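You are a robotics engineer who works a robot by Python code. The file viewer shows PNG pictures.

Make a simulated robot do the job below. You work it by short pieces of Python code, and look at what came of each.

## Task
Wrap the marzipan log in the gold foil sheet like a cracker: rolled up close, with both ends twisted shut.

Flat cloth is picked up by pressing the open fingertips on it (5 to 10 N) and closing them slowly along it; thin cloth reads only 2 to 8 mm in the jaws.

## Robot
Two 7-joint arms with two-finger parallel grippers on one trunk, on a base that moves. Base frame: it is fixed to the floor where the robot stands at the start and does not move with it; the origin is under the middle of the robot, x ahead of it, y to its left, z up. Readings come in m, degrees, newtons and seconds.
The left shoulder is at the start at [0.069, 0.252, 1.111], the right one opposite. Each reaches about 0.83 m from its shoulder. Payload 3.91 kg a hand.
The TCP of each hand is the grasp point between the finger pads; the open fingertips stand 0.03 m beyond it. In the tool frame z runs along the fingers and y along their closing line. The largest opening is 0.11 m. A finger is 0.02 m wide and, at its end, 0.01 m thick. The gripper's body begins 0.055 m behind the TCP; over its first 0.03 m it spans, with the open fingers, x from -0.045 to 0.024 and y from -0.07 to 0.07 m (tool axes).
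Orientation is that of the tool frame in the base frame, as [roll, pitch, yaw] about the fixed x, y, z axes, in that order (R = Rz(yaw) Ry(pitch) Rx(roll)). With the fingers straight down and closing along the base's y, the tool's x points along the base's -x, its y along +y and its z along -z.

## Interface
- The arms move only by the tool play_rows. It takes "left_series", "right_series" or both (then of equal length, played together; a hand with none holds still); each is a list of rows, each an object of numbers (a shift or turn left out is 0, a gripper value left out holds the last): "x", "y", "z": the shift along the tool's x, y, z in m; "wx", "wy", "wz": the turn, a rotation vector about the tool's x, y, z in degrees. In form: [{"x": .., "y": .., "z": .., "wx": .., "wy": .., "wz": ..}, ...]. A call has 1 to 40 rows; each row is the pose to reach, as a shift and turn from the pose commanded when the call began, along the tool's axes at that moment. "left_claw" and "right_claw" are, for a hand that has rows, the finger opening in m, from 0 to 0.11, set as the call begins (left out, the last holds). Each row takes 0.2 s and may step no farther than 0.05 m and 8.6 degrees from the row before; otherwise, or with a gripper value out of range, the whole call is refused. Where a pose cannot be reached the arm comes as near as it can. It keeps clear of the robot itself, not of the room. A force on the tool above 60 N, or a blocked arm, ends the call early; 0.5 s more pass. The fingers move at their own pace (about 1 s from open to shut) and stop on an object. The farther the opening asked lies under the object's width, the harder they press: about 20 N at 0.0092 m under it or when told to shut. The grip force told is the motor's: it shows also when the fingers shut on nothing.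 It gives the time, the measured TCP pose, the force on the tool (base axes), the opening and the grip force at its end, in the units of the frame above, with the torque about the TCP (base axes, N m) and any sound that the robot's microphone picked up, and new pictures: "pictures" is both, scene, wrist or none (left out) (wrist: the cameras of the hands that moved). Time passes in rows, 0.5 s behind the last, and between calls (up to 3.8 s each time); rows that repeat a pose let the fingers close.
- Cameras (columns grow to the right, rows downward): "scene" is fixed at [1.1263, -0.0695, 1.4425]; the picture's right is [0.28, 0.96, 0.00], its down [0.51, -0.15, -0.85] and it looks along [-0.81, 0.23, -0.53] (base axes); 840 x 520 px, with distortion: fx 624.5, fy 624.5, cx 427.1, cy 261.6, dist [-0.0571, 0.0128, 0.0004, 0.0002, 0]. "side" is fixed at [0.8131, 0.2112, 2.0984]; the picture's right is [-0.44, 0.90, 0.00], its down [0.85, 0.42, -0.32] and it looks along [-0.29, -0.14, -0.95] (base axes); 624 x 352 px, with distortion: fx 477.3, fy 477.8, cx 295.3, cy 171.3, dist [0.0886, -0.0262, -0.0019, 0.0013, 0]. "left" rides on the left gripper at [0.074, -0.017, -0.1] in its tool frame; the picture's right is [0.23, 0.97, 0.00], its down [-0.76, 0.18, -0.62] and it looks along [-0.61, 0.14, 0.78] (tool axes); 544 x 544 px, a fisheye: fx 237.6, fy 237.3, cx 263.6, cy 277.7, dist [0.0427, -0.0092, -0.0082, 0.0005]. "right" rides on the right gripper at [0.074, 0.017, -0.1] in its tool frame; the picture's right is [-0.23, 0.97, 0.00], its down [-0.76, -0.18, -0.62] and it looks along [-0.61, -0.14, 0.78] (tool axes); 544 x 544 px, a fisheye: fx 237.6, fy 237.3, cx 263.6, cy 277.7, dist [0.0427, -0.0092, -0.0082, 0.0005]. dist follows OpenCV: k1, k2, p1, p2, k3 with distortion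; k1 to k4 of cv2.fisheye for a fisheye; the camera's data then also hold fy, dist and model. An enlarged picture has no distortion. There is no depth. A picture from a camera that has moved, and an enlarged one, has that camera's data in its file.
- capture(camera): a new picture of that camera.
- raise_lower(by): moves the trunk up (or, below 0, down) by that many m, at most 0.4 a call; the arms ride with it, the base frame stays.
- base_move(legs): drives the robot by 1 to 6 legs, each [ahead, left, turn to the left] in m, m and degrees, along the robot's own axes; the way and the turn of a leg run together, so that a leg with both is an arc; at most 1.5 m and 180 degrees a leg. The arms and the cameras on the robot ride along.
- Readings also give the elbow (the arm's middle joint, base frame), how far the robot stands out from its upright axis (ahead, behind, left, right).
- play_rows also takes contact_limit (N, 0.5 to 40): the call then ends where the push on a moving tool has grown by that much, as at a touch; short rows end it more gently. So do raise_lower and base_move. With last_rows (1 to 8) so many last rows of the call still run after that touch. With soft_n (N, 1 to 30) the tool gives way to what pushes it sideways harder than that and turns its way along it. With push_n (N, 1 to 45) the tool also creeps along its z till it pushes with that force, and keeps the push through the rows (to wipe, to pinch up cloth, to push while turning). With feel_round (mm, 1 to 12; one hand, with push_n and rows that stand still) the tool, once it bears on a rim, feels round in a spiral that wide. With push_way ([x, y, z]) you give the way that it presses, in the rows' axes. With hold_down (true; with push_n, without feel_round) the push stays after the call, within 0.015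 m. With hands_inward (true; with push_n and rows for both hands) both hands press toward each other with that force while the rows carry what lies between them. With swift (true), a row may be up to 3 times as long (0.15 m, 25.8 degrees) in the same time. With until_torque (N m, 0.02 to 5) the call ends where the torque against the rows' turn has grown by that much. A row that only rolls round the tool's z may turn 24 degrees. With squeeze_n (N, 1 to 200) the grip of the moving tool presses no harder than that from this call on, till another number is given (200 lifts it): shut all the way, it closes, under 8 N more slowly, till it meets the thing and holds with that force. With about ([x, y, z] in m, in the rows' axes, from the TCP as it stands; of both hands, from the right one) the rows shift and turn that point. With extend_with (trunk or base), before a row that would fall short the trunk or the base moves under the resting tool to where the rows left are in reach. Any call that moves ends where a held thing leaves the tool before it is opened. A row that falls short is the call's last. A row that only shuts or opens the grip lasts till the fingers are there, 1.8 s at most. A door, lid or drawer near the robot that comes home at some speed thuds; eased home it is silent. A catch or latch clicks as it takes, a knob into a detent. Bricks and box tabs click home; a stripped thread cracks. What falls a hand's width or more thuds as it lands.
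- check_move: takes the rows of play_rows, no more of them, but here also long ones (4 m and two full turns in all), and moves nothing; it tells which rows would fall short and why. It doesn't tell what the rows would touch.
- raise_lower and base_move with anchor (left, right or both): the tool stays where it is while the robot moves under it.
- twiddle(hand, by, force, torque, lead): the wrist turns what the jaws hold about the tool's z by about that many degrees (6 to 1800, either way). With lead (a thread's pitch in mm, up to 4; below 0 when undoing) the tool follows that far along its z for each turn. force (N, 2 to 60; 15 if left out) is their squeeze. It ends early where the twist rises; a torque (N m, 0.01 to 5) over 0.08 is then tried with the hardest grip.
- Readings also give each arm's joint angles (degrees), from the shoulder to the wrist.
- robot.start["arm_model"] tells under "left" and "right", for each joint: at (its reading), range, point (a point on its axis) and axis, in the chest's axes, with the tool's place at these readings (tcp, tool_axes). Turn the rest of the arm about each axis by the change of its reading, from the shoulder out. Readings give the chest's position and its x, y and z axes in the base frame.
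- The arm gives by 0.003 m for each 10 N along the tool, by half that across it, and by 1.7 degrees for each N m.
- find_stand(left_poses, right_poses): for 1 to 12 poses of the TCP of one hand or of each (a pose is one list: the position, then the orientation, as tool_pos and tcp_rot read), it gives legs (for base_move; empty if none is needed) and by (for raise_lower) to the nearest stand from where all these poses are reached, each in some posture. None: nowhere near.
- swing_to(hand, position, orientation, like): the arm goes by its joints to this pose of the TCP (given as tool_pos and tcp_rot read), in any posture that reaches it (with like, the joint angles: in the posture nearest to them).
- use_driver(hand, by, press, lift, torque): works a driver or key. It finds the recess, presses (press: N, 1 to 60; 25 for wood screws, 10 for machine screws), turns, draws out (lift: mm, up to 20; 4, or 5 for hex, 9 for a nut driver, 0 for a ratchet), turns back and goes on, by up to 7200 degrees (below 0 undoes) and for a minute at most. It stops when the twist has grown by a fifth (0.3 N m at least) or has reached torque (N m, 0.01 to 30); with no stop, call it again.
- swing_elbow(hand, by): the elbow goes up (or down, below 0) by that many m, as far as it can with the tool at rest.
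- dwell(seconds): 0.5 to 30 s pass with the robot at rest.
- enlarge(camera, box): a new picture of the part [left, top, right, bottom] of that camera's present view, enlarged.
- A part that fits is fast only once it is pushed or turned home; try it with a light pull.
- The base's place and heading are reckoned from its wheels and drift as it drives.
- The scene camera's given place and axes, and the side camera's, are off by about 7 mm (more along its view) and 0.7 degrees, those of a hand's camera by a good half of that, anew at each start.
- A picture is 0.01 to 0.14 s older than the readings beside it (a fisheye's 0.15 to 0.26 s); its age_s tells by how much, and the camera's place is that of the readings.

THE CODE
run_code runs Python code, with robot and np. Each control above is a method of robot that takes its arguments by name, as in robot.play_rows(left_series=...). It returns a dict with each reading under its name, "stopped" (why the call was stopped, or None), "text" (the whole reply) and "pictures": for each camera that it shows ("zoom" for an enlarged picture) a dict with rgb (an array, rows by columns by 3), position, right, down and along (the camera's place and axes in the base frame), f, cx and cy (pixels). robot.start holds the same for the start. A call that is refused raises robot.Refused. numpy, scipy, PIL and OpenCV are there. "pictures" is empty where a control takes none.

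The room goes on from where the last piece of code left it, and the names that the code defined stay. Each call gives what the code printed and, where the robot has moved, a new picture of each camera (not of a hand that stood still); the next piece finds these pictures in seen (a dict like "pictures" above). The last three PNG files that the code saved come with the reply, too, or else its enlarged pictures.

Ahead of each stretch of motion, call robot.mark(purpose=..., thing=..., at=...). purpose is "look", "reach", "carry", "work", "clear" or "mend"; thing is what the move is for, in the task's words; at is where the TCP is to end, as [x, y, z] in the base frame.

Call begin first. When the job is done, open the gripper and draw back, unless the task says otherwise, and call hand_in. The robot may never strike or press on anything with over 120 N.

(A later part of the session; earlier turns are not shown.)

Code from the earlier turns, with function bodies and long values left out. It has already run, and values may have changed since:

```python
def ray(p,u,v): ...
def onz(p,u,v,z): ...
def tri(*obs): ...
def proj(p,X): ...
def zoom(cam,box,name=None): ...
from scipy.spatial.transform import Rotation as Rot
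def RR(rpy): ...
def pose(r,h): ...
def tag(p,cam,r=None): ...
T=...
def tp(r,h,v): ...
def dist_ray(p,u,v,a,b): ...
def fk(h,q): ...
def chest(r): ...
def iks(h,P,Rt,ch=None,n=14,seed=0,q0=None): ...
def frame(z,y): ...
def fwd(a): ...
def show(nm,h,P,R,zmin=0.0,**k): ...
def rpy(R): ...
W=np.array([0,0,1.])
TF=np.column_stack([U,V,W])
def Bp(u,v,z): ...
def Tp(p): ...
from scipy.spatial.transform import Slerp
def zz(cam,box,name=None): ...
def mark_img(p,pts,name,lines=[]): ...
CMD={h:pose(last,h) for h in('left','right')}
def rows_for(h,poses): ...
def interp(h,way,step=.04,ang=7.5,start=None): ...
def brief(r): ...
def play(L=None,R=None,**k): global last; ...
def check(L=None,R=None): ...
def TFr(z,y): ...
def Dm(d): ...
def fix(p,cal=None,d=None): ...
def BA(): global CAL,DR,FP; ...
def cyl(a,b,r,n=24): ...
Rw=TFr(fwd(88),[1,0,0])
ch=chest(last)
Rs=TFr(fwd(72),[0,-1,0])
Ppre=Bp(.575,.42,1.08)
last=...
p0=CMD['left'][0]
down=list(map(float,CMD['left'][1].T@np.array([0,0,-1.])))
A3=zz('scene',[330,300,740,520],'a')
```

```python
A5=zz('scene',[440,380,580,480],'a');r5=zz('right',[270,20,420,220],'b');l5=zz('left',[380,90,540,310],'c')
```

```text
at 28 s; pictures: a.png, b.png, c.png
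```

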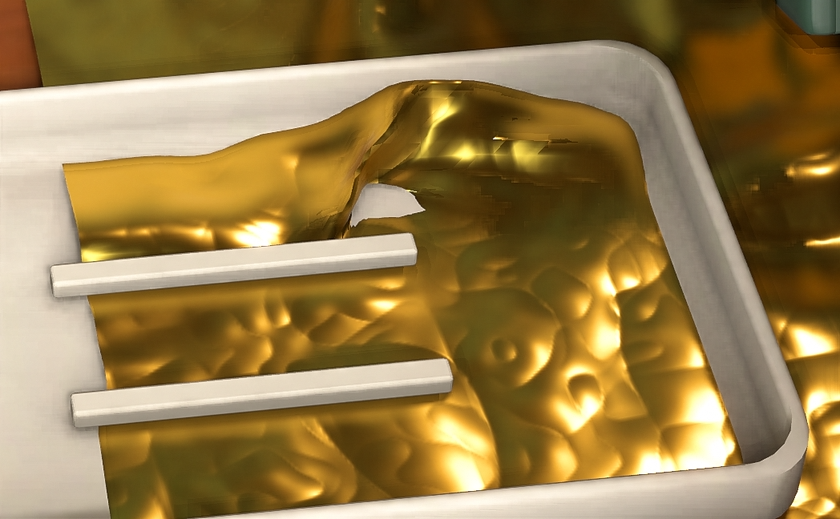

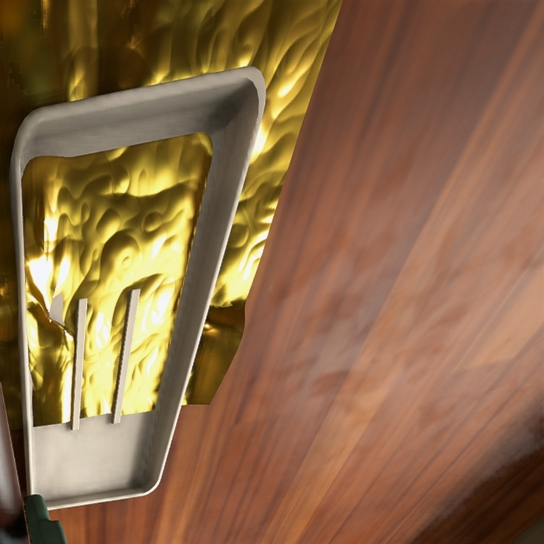

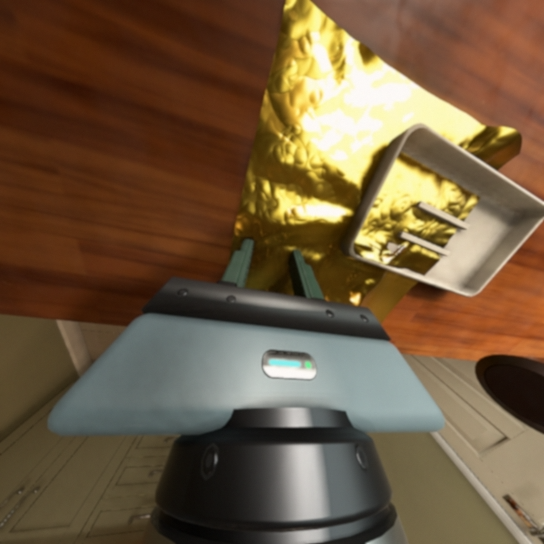

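```python
A6=zz('scene',[420,305,620,400],'a');d6=zz('side',[230,195,410,340],'b');r6=zz('right',[90,10,260,200],'c')
```

```text
at 28 s; pictures: a.png, b.png, c.png
```

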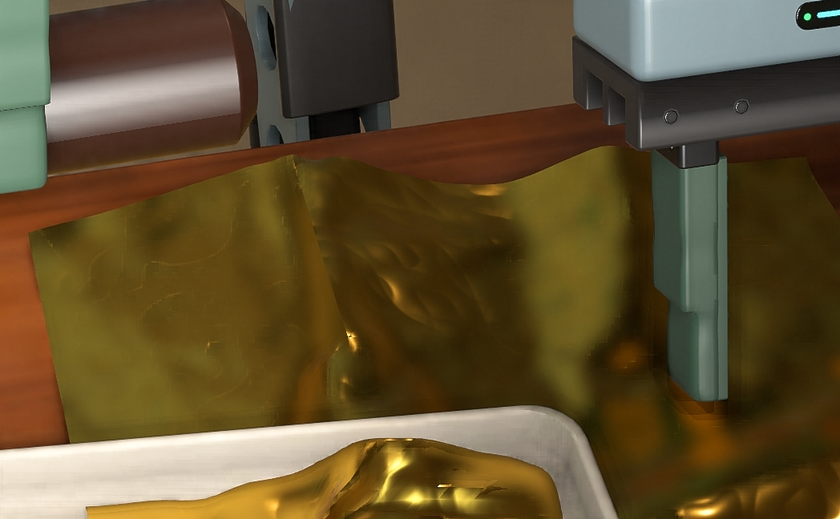

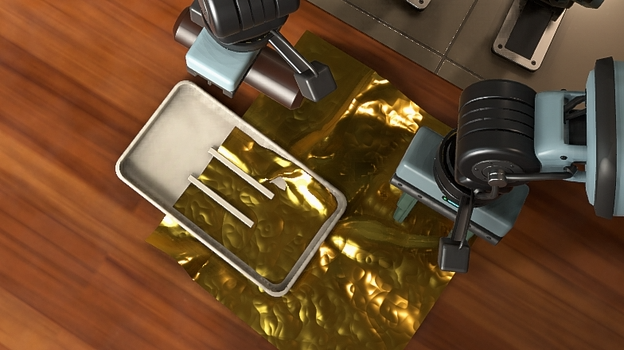

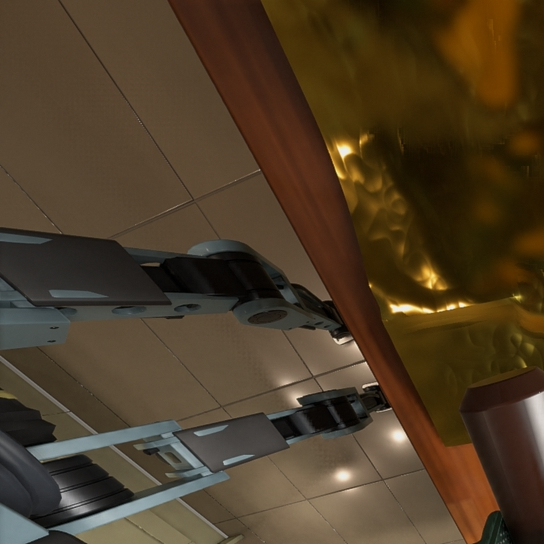

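```python
def t3(*o):
    x,r_=tri(*[(fix(p),u,v) for p,u,v in o]);return Tp(x),r_
print('nr corner',t3((A6,29,233),(d6,306,32),(r6,446,446)))
print('crest1',t3((A6,293,155),(d6,374,70),(r6,383,320)))
print('trough',Tp(onz(fix(A6),480,184,.902)),'nl',Tp(onz(fix(A6),808,157,.902)))
for z in(.91,.915,.92):print('crest2',Tp(onz(fix(A6),610,146,z)))
print('tray now',[Tp(onz(fix(d6),u,v,.92)) for u,v in[(184,81),(115,172),(347,207),(280,295)]])
print('tray start',[Tp(onz(fix(T['C']),u,v,.92)) for u,v in[(232,30),(145,161),(467,174),(385,312)]])
print('far right',Tp(onz(fix(d6),147,242,.903)),'far left',Tp(onz(fix(A3),778,453,.903)))
print('dimple',t3((A5,385,200),(d6,280,184)))
print('table edge',Tp(onz(fix(r6),167,0,.9)),Tp(onz(fix(r6),466,543,.9)),Tp(onz(fix(A6),0,197,.9)),Tp(onz(fix(A6),570,105,.9)))
```

```text
nr corner (array([0.5029, 0.1669, 0.9023]), [0.0005, 0.0013, 0.0013])
crest1 (array([0.5082, 0.2496, 0.9231]), [0.0014, 0.0004, 0.001])
trough [0.5113 0.3143 0.902 ] nl [0.5218 0.4242 0.902 ]
crest2 [0.5114 0.3583 0.91  ]
crest2 [0.5171 0.3553 0.915 ]
crest2 [0.5228 0.3522 0.92  ]
tray now [array([0.6164, 0.0884, 0.92  ]), array([0.7296, 0.0781, 0.92  ]), array([0.641 , 0.2929, 0.92  ]), array([0.7463, 0.2784, 0.92  ])]
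tray start [array([0.6351, 0.0605, 0.92  ]), array([0.7479, 0.0582, 0.92  ]), array([0.6371, 0.2617, 0.92  ]), array([0.7489, 0.2598, 0.92  ])]
far right [0.77   0.1398 0.903 ] far left [0.7981 0.397  0.903 ]
dimple (array([0.6539, 0.2236, 0.9093]), [0.0009, 0.0009])
table edge [0.4723 0.363  0.9   ] [0.4724 0.0616 0.9   ] [0.4812 0.1617 0.9   ] [0.4762 0.36   0.9   ]
at 28 s; pictures: none, as the robot has not moved
```

```python
def RL(a): # left hand, jaws closing in the u-z plane, camera on the left
    return TFr(fwd(a),fwd(a-90))
Re=RL(36)
print(TF.T@Re)
p0,R0=pose(last,'left');CMD['left']=(p0,R0)
Rm=Slerp([0,1],Rot.from_matrix([R0,Re]))(0.75).as_matrix()
Lw=interp('left',[(p0+Bp(-.005,0,.025),R0,.015),(Bp(.49,.29,.985),Rm,.03),(Bp(.455,.266,.955),Re,.02)])
Rw2=interp('right',[(Bp(.63,.03,1.01),Rw,.015)])
c=check(L=Lw,R=Rw2)
c=check(L=Lw+interp('left',[(Bp(.51,.266,.937),Re),(Bp(.55,.27,1.02),RL(55)),(Bp(.67,.29,1.16),RL(70)),(Bp(.66,.43,1.16),RL(70)),(Bp(.5,.43,.97),RL(45))],start=Lw[-1],step=.1,ang=20))
```

```text
[[-0.      0.5878  0.809 ]
 [ 1.      0.      0.    ]
 [ 0.      0.809  -0.5878]]
every row is in reach
every row is in reach
at 28 s; pictures: scene, side
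```

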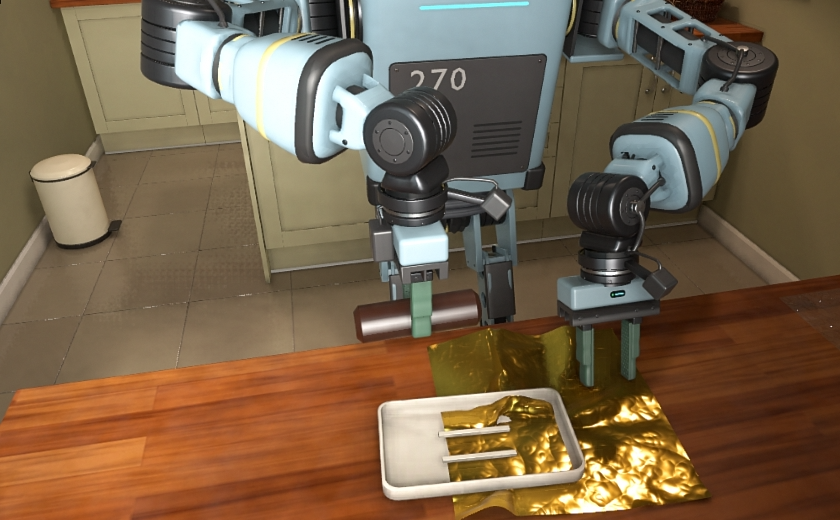

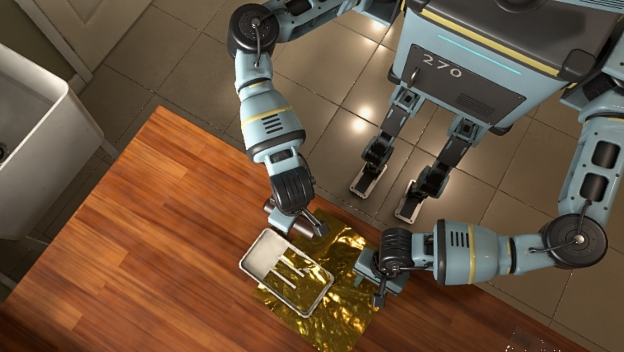

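```python
robot.mark(purpose='reach',thing='near edge of the gold foil sheet',at=list(map(float,Bp(.51,.266,.937))))
r=play(L=Lw,R=Rw2,pictures='none')
A7=zz('scene',[410,285,630,410],'a');l7=zz('left',[150,100,400,330],'b');r7=zz('right',[60,0,300,200],'c')
```

```text
t 31.7 stopped None
left uvz [0.4549 0.2675 0.9542] z [ 0.81 -0.   -0.59] y [ 0.59 -0.    0.81] F [-0.3  0.5  0.9] M [ 0.04 -0.06  0.01] gap 0.0444 0.1 q [70.2, 6.3, -94.0, 108.5, 4.4, -101.8, 4.8]
right uvz [0.6292 0.028  1.0103] z [ 0.04 -0.   -1.  ] y [ 1.   -0.    0.04] F [-0.3 -0.3 -2. ] M [ 0.02 -0.01 -0.02] gap 0.0408 13.2 q [105.7, 35.2, -105.3, 68.1, -83.3, 77.1, -57.9]
  > left joints allow a turn about the tool's z of: [180.0, -160.0]
  > right joints allow a turn about the tool's z of: [230.0, -110.0]
at 32 s; pictures: scene, right, left, side, a.png, b.png, c.png
```

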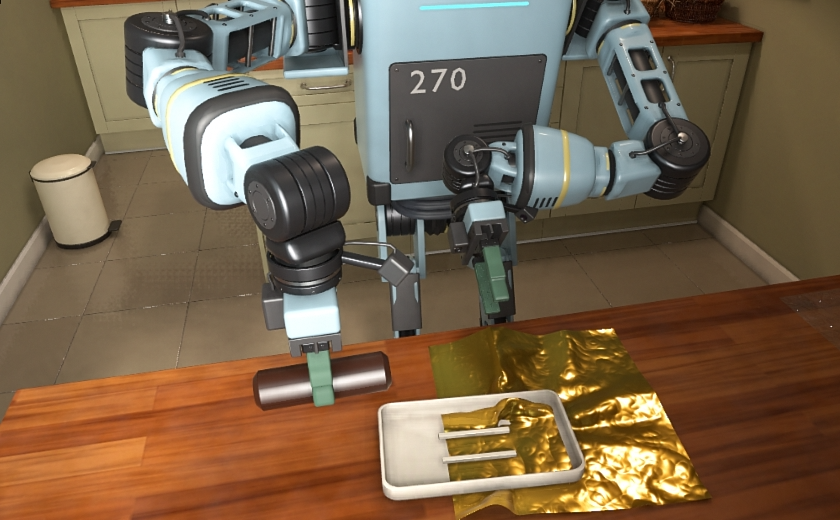

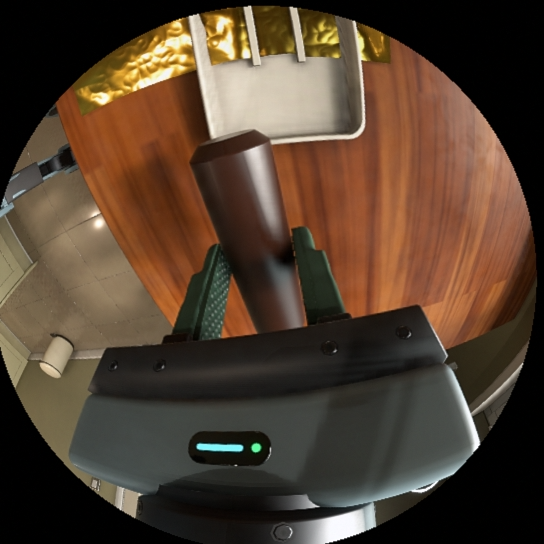

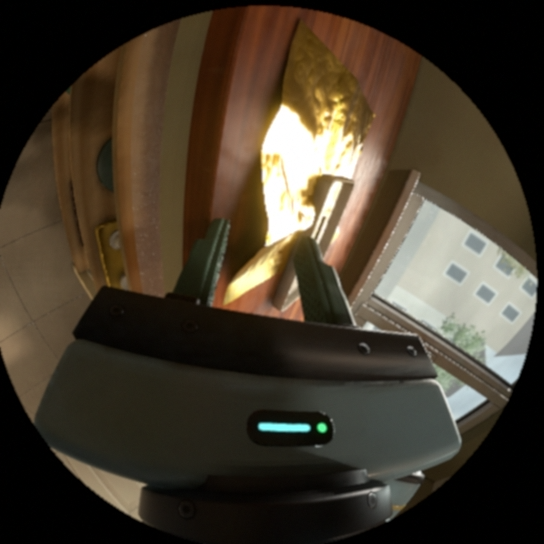

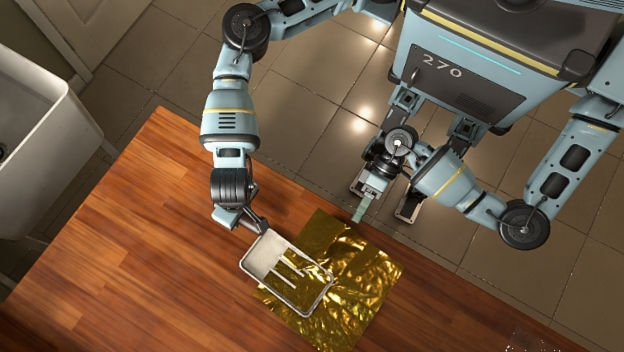

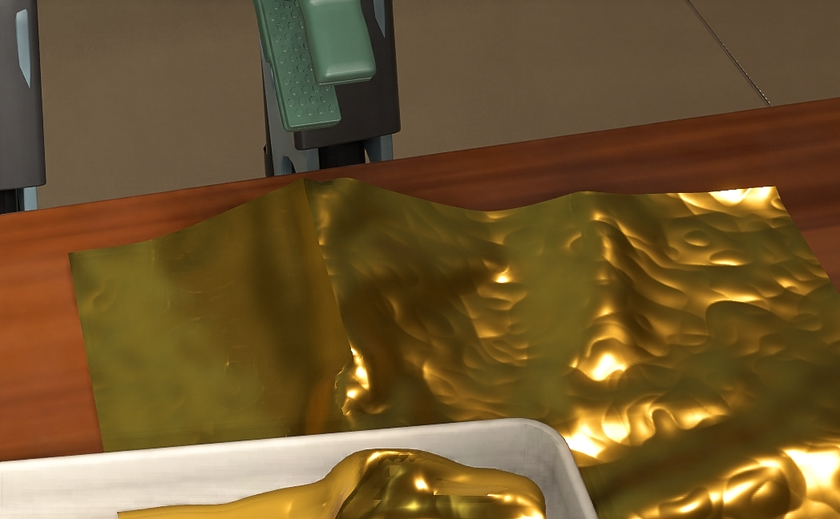

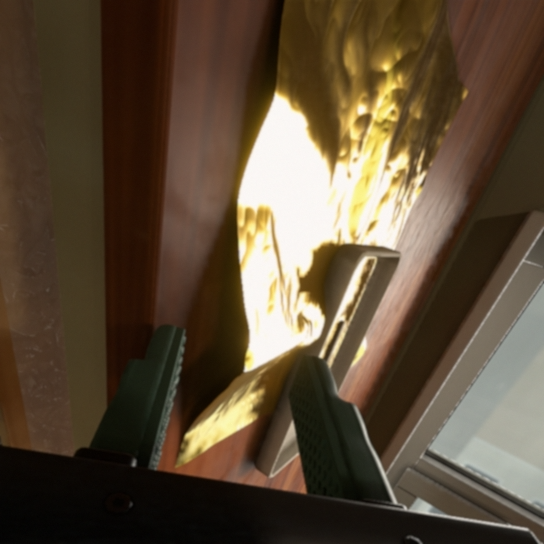

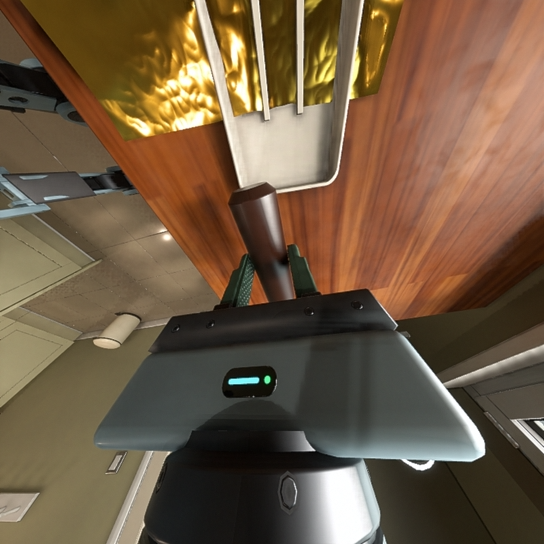

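```python
print(t3((A7,303,179),(l7,245,372)),t3((A7,69,253),(l7,176,466)))
g=.028
h=.9+.0025+.03*np.sin(np.radians(36))+(g/2+.01)*np.cos(np.radians(36));print(h)
r=play(L=interp('left',[(Bp(.475,.262,h+.002),Re,.012),(Bp(.512,.262,h),Re,.008)]),left_claw=g,pictures='none')
A7=zz('scene',[410,285,630,410],'a');l7=zz('left',[170,150,370,330],'b')
```

```text
(array([0.5074, 0.2474, 0.9259]), [0.0033, 0.0033]) (array([0.4993, 0.1674, 0.9009]), [0.002, 0.002])
0.9395499654337729
t 33.8 stopped None
left uvz [0.5128 0.2647 0.9378] z [ 0.8  -0.   -0.59] y [ 0.59 -0.    0.8 ] F [-1.   0.   0.3] M [-0.05  0.03 -0.01] gap 0.0275 0.0 q [71.8, 6.1, -92.8, 97.9, 6.1, -91.5, 2.8]
right uvz [0.6292 0.0281 1.0101] z [ 0.04 -0.   -1.  ] y [ 1.   -0.    0.04] F [-0.9  0.7 -2. ] M [0.03 0.   0.01] gap 0.0408 13.6 q [105.6, 35.2, -105.3, 68.1, -83.2, 77.1, -57.9]
  > left joints allow a turn about the tool's z of: [180.0, -160.0]
at 34 s; pictures: scene, left, side, a.png, b.png
```

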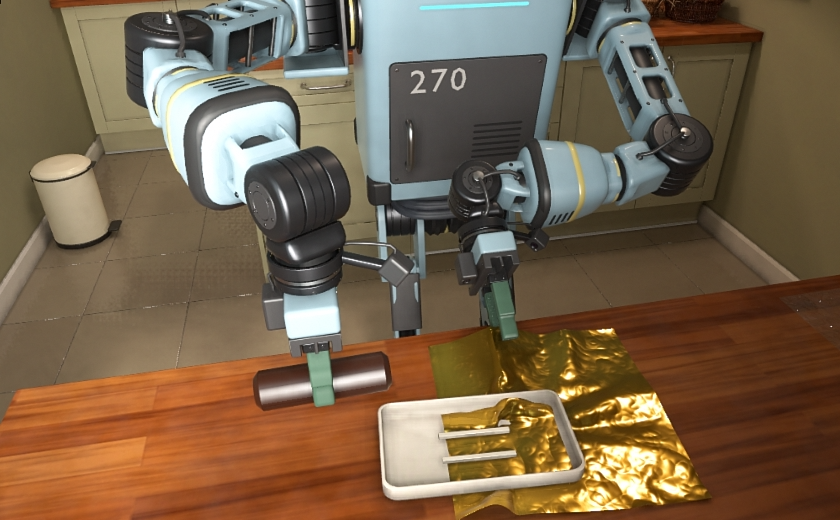

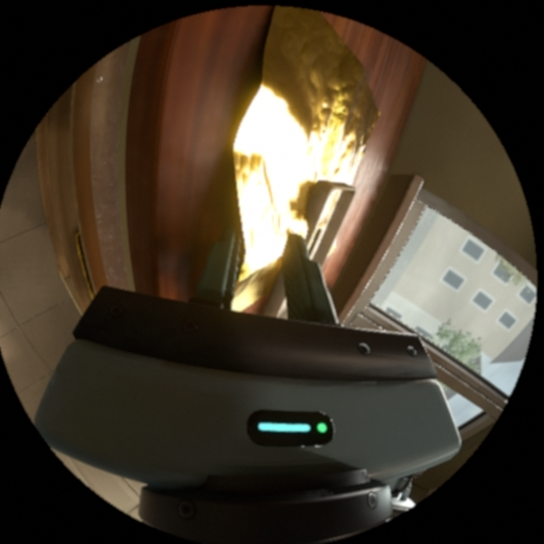

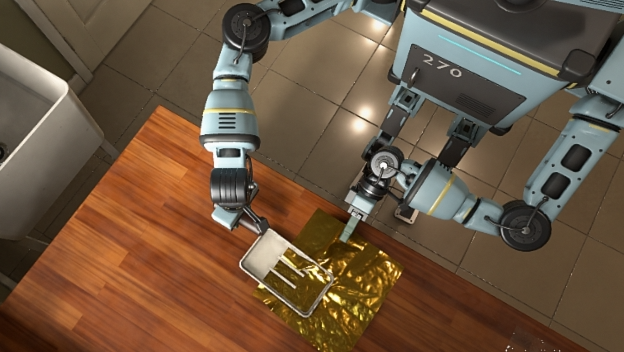

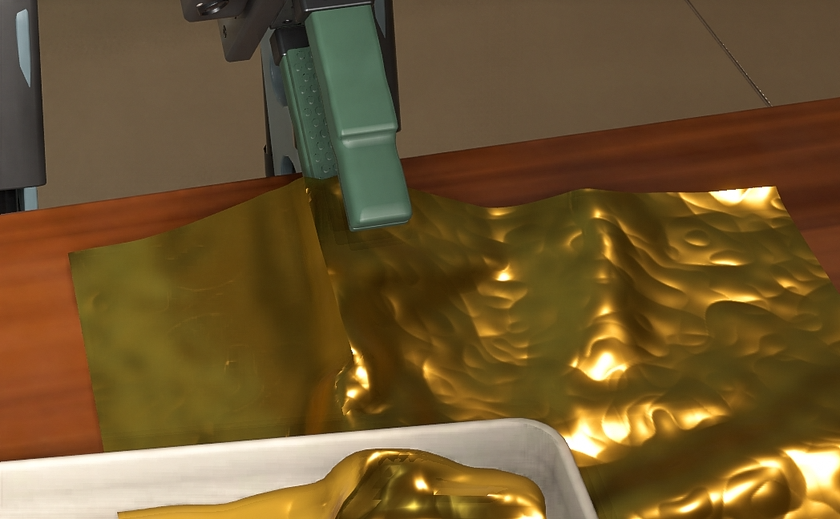

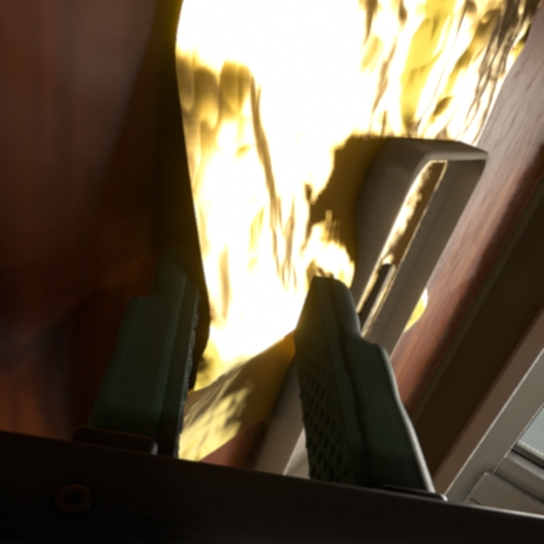

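```python
r=play(L=[CMD['left']]*2,left_claw=0,squeeze_n=12,pictures='none')
def tipP(u,v,z,R): return (Bp(u,v,z)-.03*R[:,2],R)
robot.mark(purpose='carry',thing='gold foil sheet',at=list(map(float,Bp(.49,.43,.96))))
r=play(L=interp('left',[tipP(.548,.265,.95,RL(39)),tipP(.575,.268,.985,RL(44))],step=.01),pictures='none')
A7=zz('scene',[360,260,730,520],'a')
```

```text
t 35.5 stopped None
left uvz [0.5117 0.2644 0.9361] z [ 0.8  -0.   -0.59] y [ 0.59 -0.    0.8 ] F [-0.8 -0.5 -0.1] M [-0.    0.02 -0.02] gap 0.0016 11.6 q [71.7, 6.0, -92.8, 97.8, 6.1, -91.4, 2.8]
right uvz [0.6292 0.0281 1.0101] z [ 0.04 -0.   -1.  ] y [ 1.   -0.    0.04] F [-0.2 -0.4 -2.3] M [-0.01  0.01 -0.01] gap 0.0408 12.8 q [105.6, 35.2, -105.3, 68.1, -83.3, 77.1, -57.9]
  > left_mean force: [0.05, -0.11, -0.09]
  > right_mean force: [-0.03, 0.19, -2.28]
  > left joints allow a turn about the tool's z of: [180.0, -160.0]
t 37.8 stopped None
left uvz [0.5555 0.2697 1.0043] z [ 0.72 -0.   -0.7 ] y [ 0.7  -0.01  0.72] F [ 1.1 -0.  -0.3] M [-0.01 -0.01  0.01] gap 0.0016 12.1 q [79.0, 6.4, -83.0, 95.0, 22.2, -91.3, -7.2]
right uvz [0.6293 0.0281 1.01  ] z [ 0.04 -0.   -1.  ] y [ 1.   -0.    0.04] F [ 0.3 -0.2 -2.3] M [-0.    0.01  0.04] gap 0.0408 13.1 q [105.5, 35.1, -105.4, 68.0, -83.2, 77.0, -58.0]
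  > left joints allow a turn about the tool's z of: [210.0, -160.0]
at 38 s; pictures: scene, left, side, a.png
```

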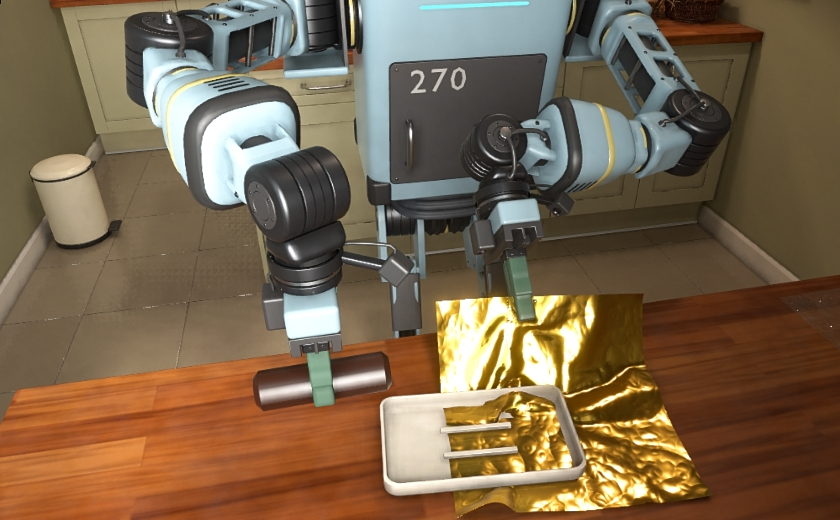

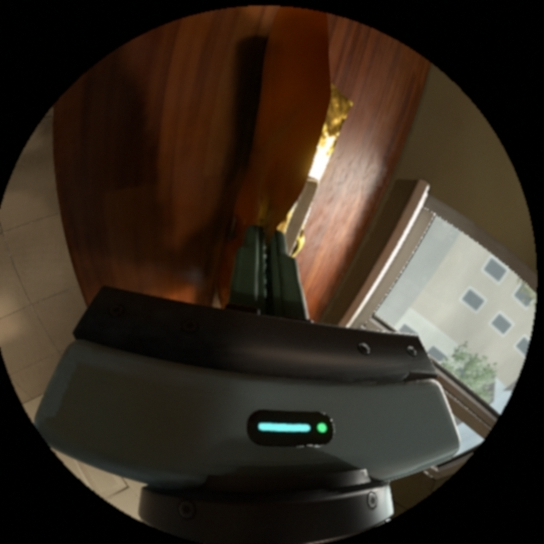

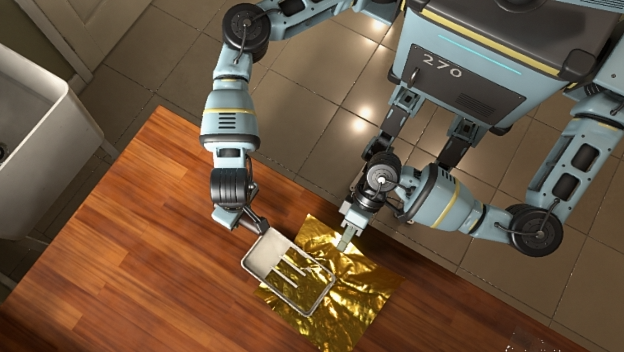

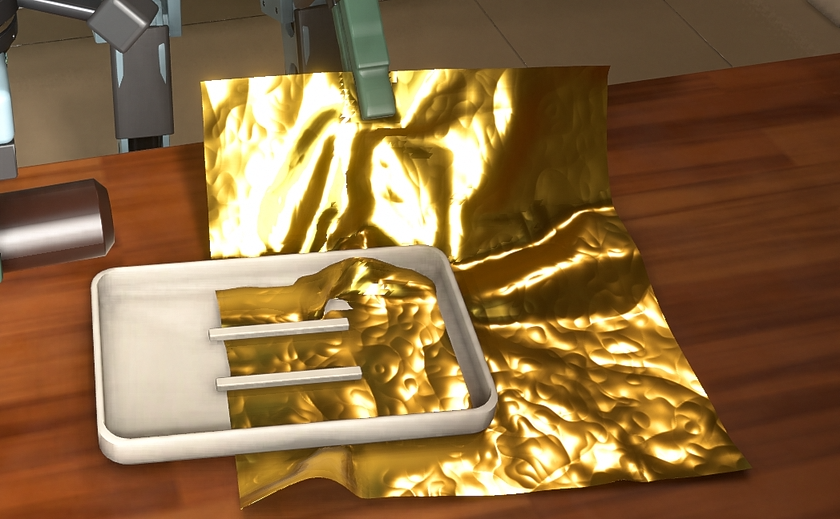

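```python
r=play(L=interp('left',[tipP(.603,.27,1.025,RL(48))],step=.008),pictures='none')
A7=zz('scene',[360,260,730,520],'a');r7=zz('right',[130,0,400,150],'b')
```

```text
t 40.2 stopped None
left uvz [0.5831 0.2706 1.0462] z [ 0.67  0.   -0.74] y [ 0.74 -0.    0.67] F [-0.  -1.1 -0.7] M [ 0.   -0.02  0.02] gap 0.0016 11.8 q [83.2, 5.2, -77.5, 89.8, 29.9, -91.4, -13.7]
right uvz [0.6293 0.0282 1.0102] z [ 0.04 -0.   -1.  ] y [ 1.   -0.    0.04] F [ 0.3  0.3 -2.3] M [ 0.01  0.   -0.02] gap 0.0408 13.0 q [105.5, 35.1, -105.4, 68.0, -83.2, 77.0, -58.0]
  > left joints allow a turn about the tool's z of: [190.0, -160.0]
at 42 s; pictures: scene, left, side, a.png, b.png
```

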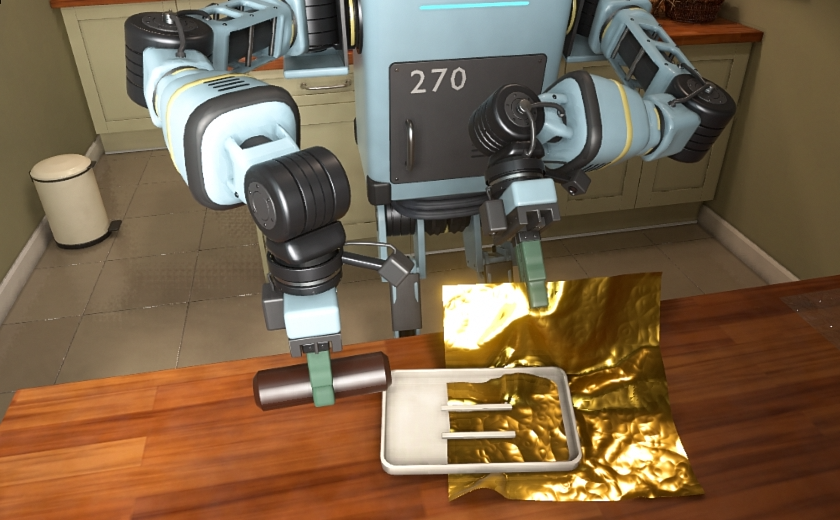

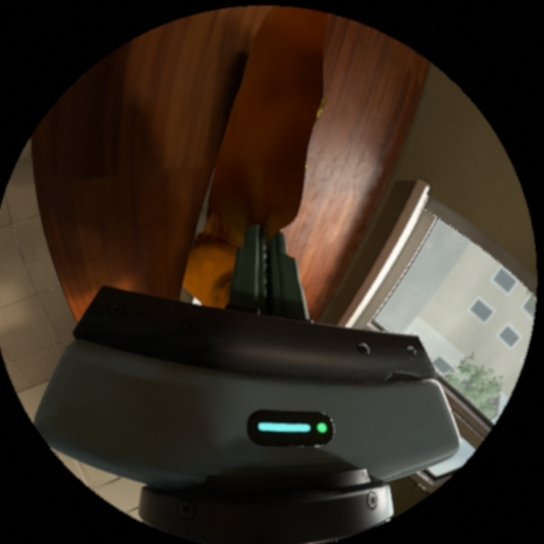

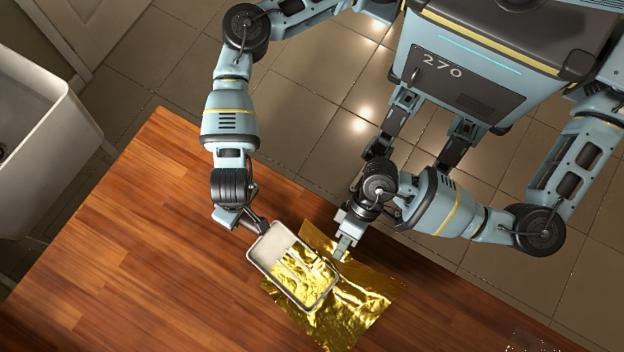

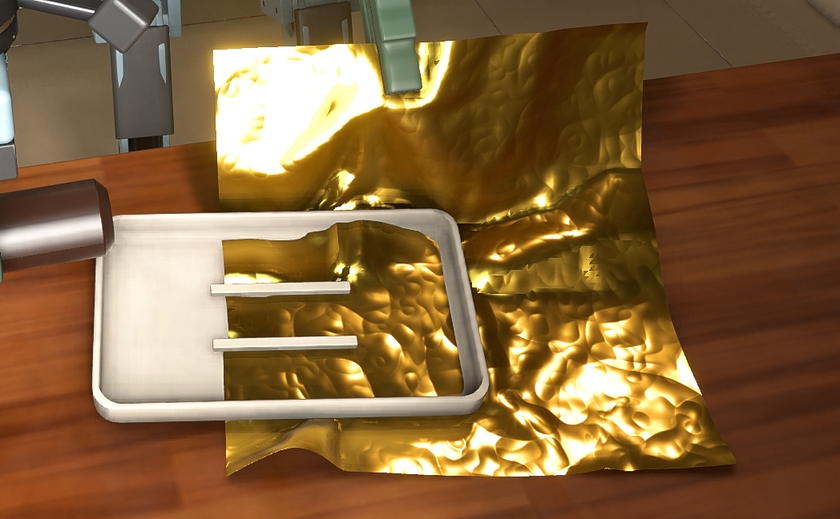

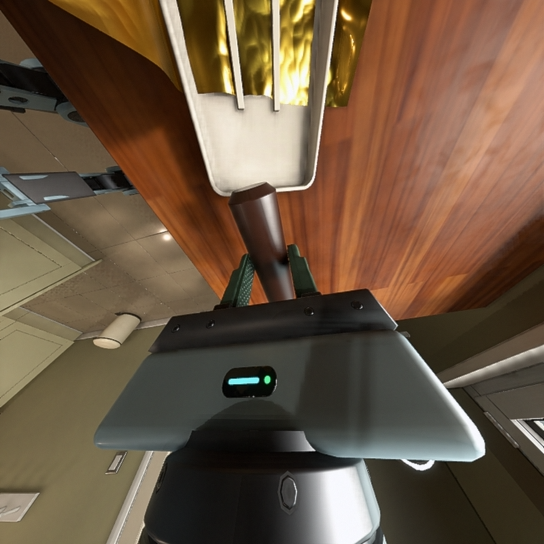

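```python
A8=zz('scene',[440,350,600,480],'a');l8=zz('left',[160,170,290,320],'b');d8=zz('side',[240,215,370,330],'c')
last=robot.dwell(seconds=1.0);brief(last)
```

```text
t 49.8 stopped None
left uvz [0.5826 0.2707 1.0447] z [ 0.67  0.   -0.74] y [ 0.74 -0.    0.67] F [ 0.  -0.4 -0.7] M [ 0.02 -0.05 -0.02] gap 0.0016 12.4 q [83.1, 5.2, -77.6, 89.8, 29.8, -91.4, -13.6]
right uvz [0.6293 0.0282 1.0101] z [ 0.04 -0.   -1.  ] y [ 1.   -0.    0.04] F [-0.4 -0.3 -3.3] M [ 0.02  0.01 -0.02] gap 0.0408 13.5 q [105.5, 35.1, -105.4, 68.0, -83.2, 77.0, -58.0]
  > left_mean force: [-0.18, 0.12, -0.83]
  > right_mean force: [0.01, -0.36, -2.16]
at 50 s; pictures: scene, side, a.png, b.png, c.png
```

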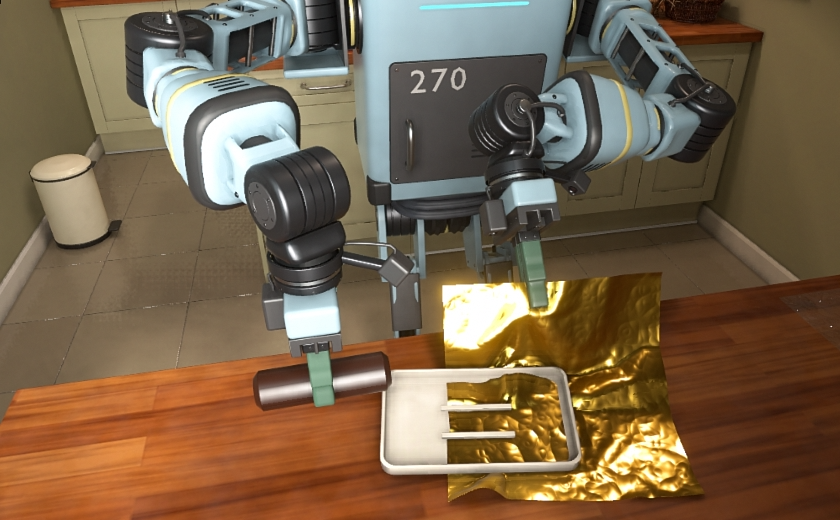

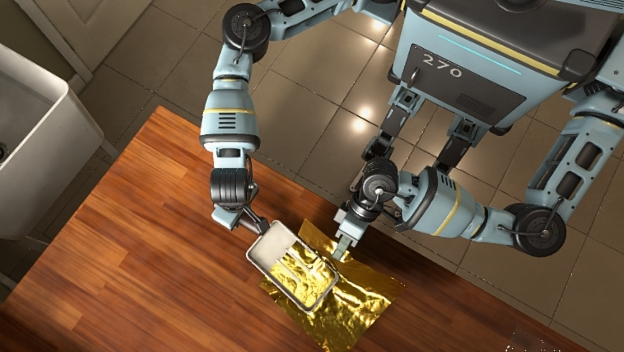

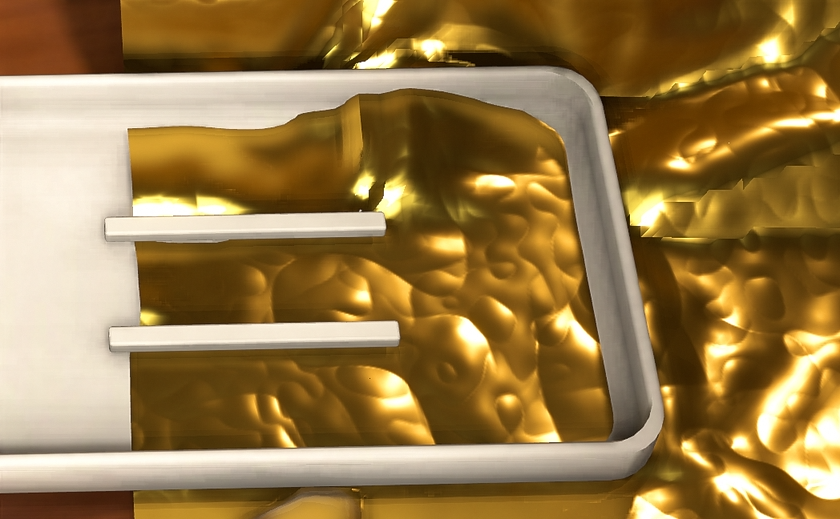

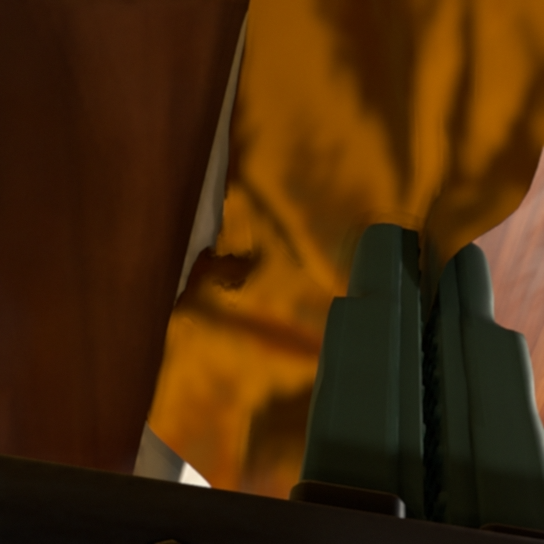

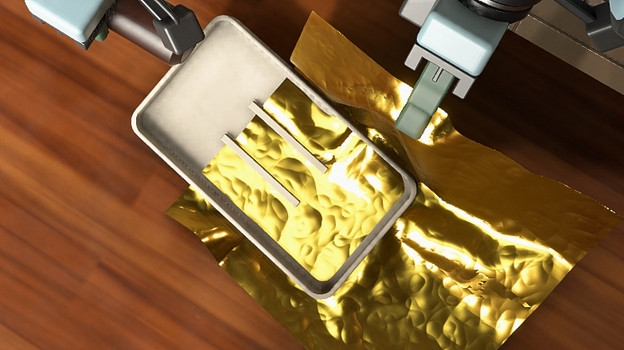

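```python
print('far left',t3((A7,482,397),(d8,322,297)),'far right',t3((A7,98,405),(d8,133,122)))
print('near left',t3((A7,452,215),(d8,416,188)),'near right',t3((A7,100,220),(d8,226,16)))
print('foil corners',t3((A7,214,50),(d8,314,10)),t3((A7,226,476),(d8,165,213)))
```

```text
far left (array([0.736 , 0.2766, 0.9194]), [0.0, 0.0]) far right (array([0.6976, 0.0791, 0.9195]), [0.0009, 0.0009])
near left (array([0.6324, 0.2986, 0.9506]), [0.0009, 0.0009]) near right (array([0.5908, 0.1003, 0.9483]), [0.0027, 0.0027])
foil corners (array([0.572 , 0.1704, 1.0466]), [0.0006, 0.0006]) (array([0.7436, 0.137 , 0.9049]), [0.001, 0.001])
at 50 s; pictures: none, as the robot has not moved
```

```python
def frx(z,x):
    z=np.array(z,float);z/=np.linalg.norm(z);x=np.array(x,float);x-=z*(x@z);x/=np.linalg.norm(x)
    return TF@np.column_stack([x,np.cross(z,x),z])
ut=np.array([.982,-.19,0]);vt=np.array([.19,.982,0])
Rh=frx(-np.cos(np.radians(25))*W+np.sin(np.radians(25))*vt,ut)
LT=np.array([0,0,.0245])
def logP(u,v,z,R): return (Bp(u,v,z)-R@LT,R)
Rw3=interp('right',[logP(.64,.06,1.01,Slerp([0,1],Rot.from_matrix([Rw,Rh]))(.7).as_matrix()),logP(.651,.126,.975,Rh)],step=.02)
Lw=interp('left',[tipP(.598,.268,.988,RL(47))],step=.005)
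c=check(L=Lw,R=Rw3)
robot.mark(purpose='mend',thing='tray that is caught in the foil',at=list(map(float,logP(.651,.126,.941,Rh)[0])))
r=play(L=Lw,R=Rw3,pictures='none')
A7=zz('scene',[330,260,700,520],'a');d8=zz('side',[220,205,370,330],'b')
```

```text
every row is in reach
t 58.7 stopped None
left uvz [0.5771 0.269  1.0095] z [ 0.68  0.   -0.74] y [ 0.74 -0.    0.68] F [ 0.2  0.2 -0.5] M [-0.02 -0.03  0.  ] gap 0.0016 12.0 q [79.8, 5.2, -80.1, 89.0, 26.2, -88.7, -11.7]
right uvz [0.6475 0.1142 0.9977] z [ 0.09  0.42 -0.9 ] y [-0.18 -0.89 -0.43] F [ 0.7  0.8 -1.6] M [-0.02  0.02 -0.02] gap 0.0413 12.7 q [100.8, 32.3, -102.9, 63.1, -63.4, 61.9, 34.1]
  > left joints allow a turn about the tool's z of: [200.0, -160.0]
  > right joints allow a turn about the tool's z of: [150.0, -210.0]
at 59 s; pictures: scene, right, left, side, a.png, b.png
```

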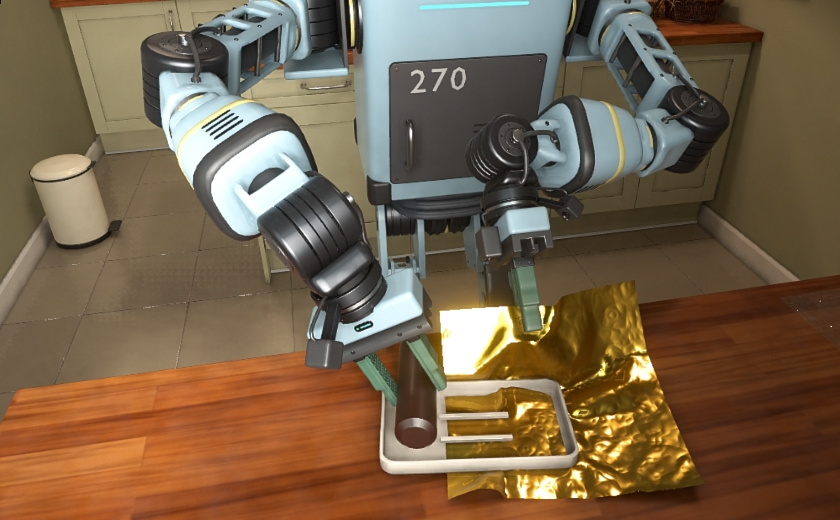

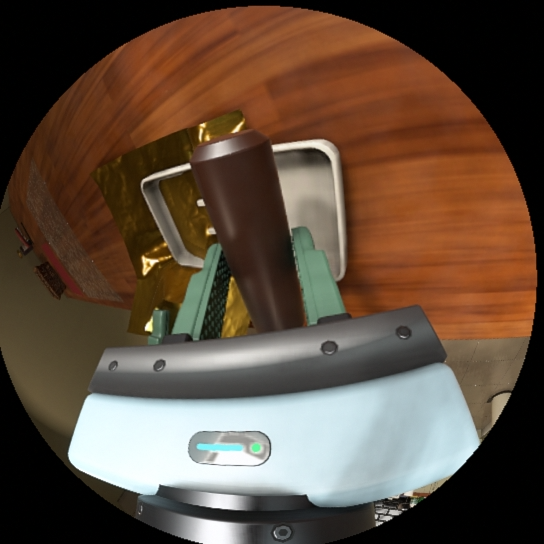

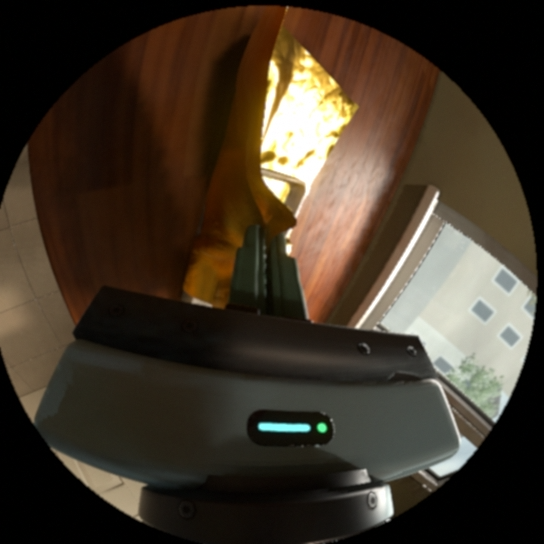

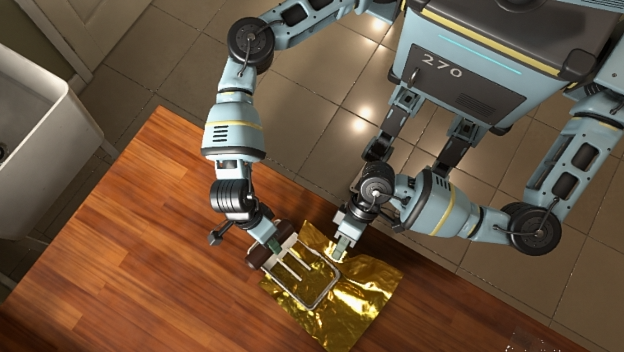

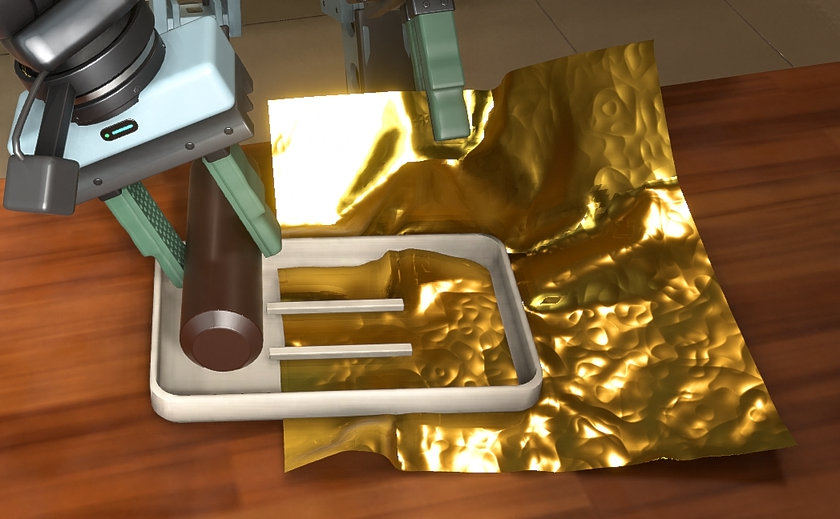

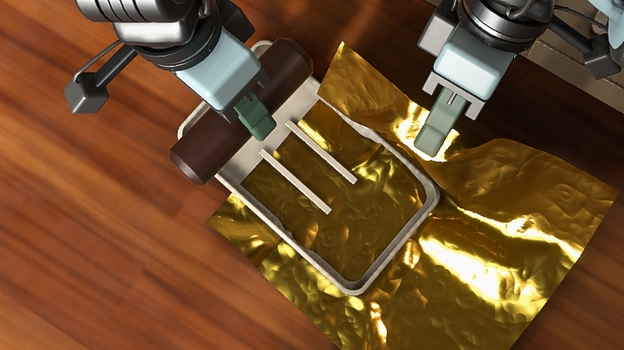

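```python
r=play(R=interp('right',[logP(.651,.126,.95,Rh)],step=.012),pictures='none')
r=play(R=interp('right',[logP(.651,.126,.932,Rh)],step=.002),contact_limit=6,pictures='none')
print(Tp(tp(last,'right',LT)))
r=play(L=interp('left',[tipP(.600,.268,1.035,RL(50))],step=.003),contact_limit=4,pictures='none')
A7=zz('scene',[380,260,700,520],'a');l8=zz('left',[160,170,290,320],'b')
```

```text
t 59.8 stopped None
left uvz [0.5771 0.269  1.0095] z [ 0.68  0.   -0.74] y [ 0.74 -0.    0.68] F [ 0.1 -0.3  0.6] M [-0.01 -0.01 -0.04] gap 0.0016 11.7 q [79.8, 5.2, -80.1, 89.0, 26.2, -88.7, -11.7]
right uvz [0.6484 0.1153 0.9732] z [ 0.09  0.42 -0.9 ] y [-0.17 -0.89 -0.43] F [-0.3  1.1 -1.6] M [-0.02  0.03 -0.02] gap 0.0413 13.1 q [98.1, 31.5, -102.8, 61.5, -63.9, 60.1, 32.5]
  > right joints allow a turn about the tool's z of: [160.0, -200.0]
t 61.9 stopped stopped in row 8 (right hand): the force on the tool changed by as much as was asked; the commanded pose now lies on the row's line, as far along as the tool got
left uvz [0.577  0.2691 1.0092] z [ 0.67 -0.   -0.74] y [ 0.74 -0.    0.67] F [-0.1 -0.3  0.3] M [ 0.01 -0.03 -0.03] gap 0.0016 11.6 q [79.8, 5.2, -80.1, 89.0, 26.2, -88.7, -11.7]
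right uvz [0.648  0.1137 0.9635] z [ 0.09  0.42 -0.9 ] y [-0.17 -0.89 -0.43] F [ 0.1 -1.  -1.4] M [-0.04  0.02  0.  ] gap 0.0411 12.6 q [97.1, 31.1, -102.7, 60.5, -64.0, 59.6, 31.7]
  > right joints allow a turn about the tool's z of: [160.0, -200.0]
  > stopped in row 8 (right hand): the force on the tool changed by as much as was asked; the commanded pose now lies on the row's line, as far along as the tool got
[0.6501 0.124  0.9414]
t 64.4 stopped stopped in row 9 (left hand): the force on the tool changed by as much as was asked; the commanded pose now lies on the row's line, as far along as the tool got
left uvz [0.5802 0.2673 1.0282] z [ 0.66 -0.   -0.75] y [ 0.75 -0.    0.66] F [ 0.   0.  -1.2] M [ 0.06  0.02 -0.03] gap 0.0016 11.7 q [81.4, 4.8, -78.0, 88.8, 28.9, -90.4, -13.6]
right uvz [0.649  0.1136 0.9648] z [ 0.09  0.42 -0.9 ] y [-0.18 -0.89 -0.43] F [ 0.1  0.4 -1.7] M [-0.03 -0.01 -0.03] gap 0.0411 12.7 q [97.2, 31.3, -102.6, 60.7, -64.0, 59.5, 32.0]
  > left joints allow a turn about the tool's z of: [190.0, -160.0]
  > stopped in row 9 (left hand): the force on the tool changed by as much as was asked; the commanded pose now lies on the row's line, as far along as the tool got
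at 65 s; pictures: scene, right, left, side, a.png, b.png
```

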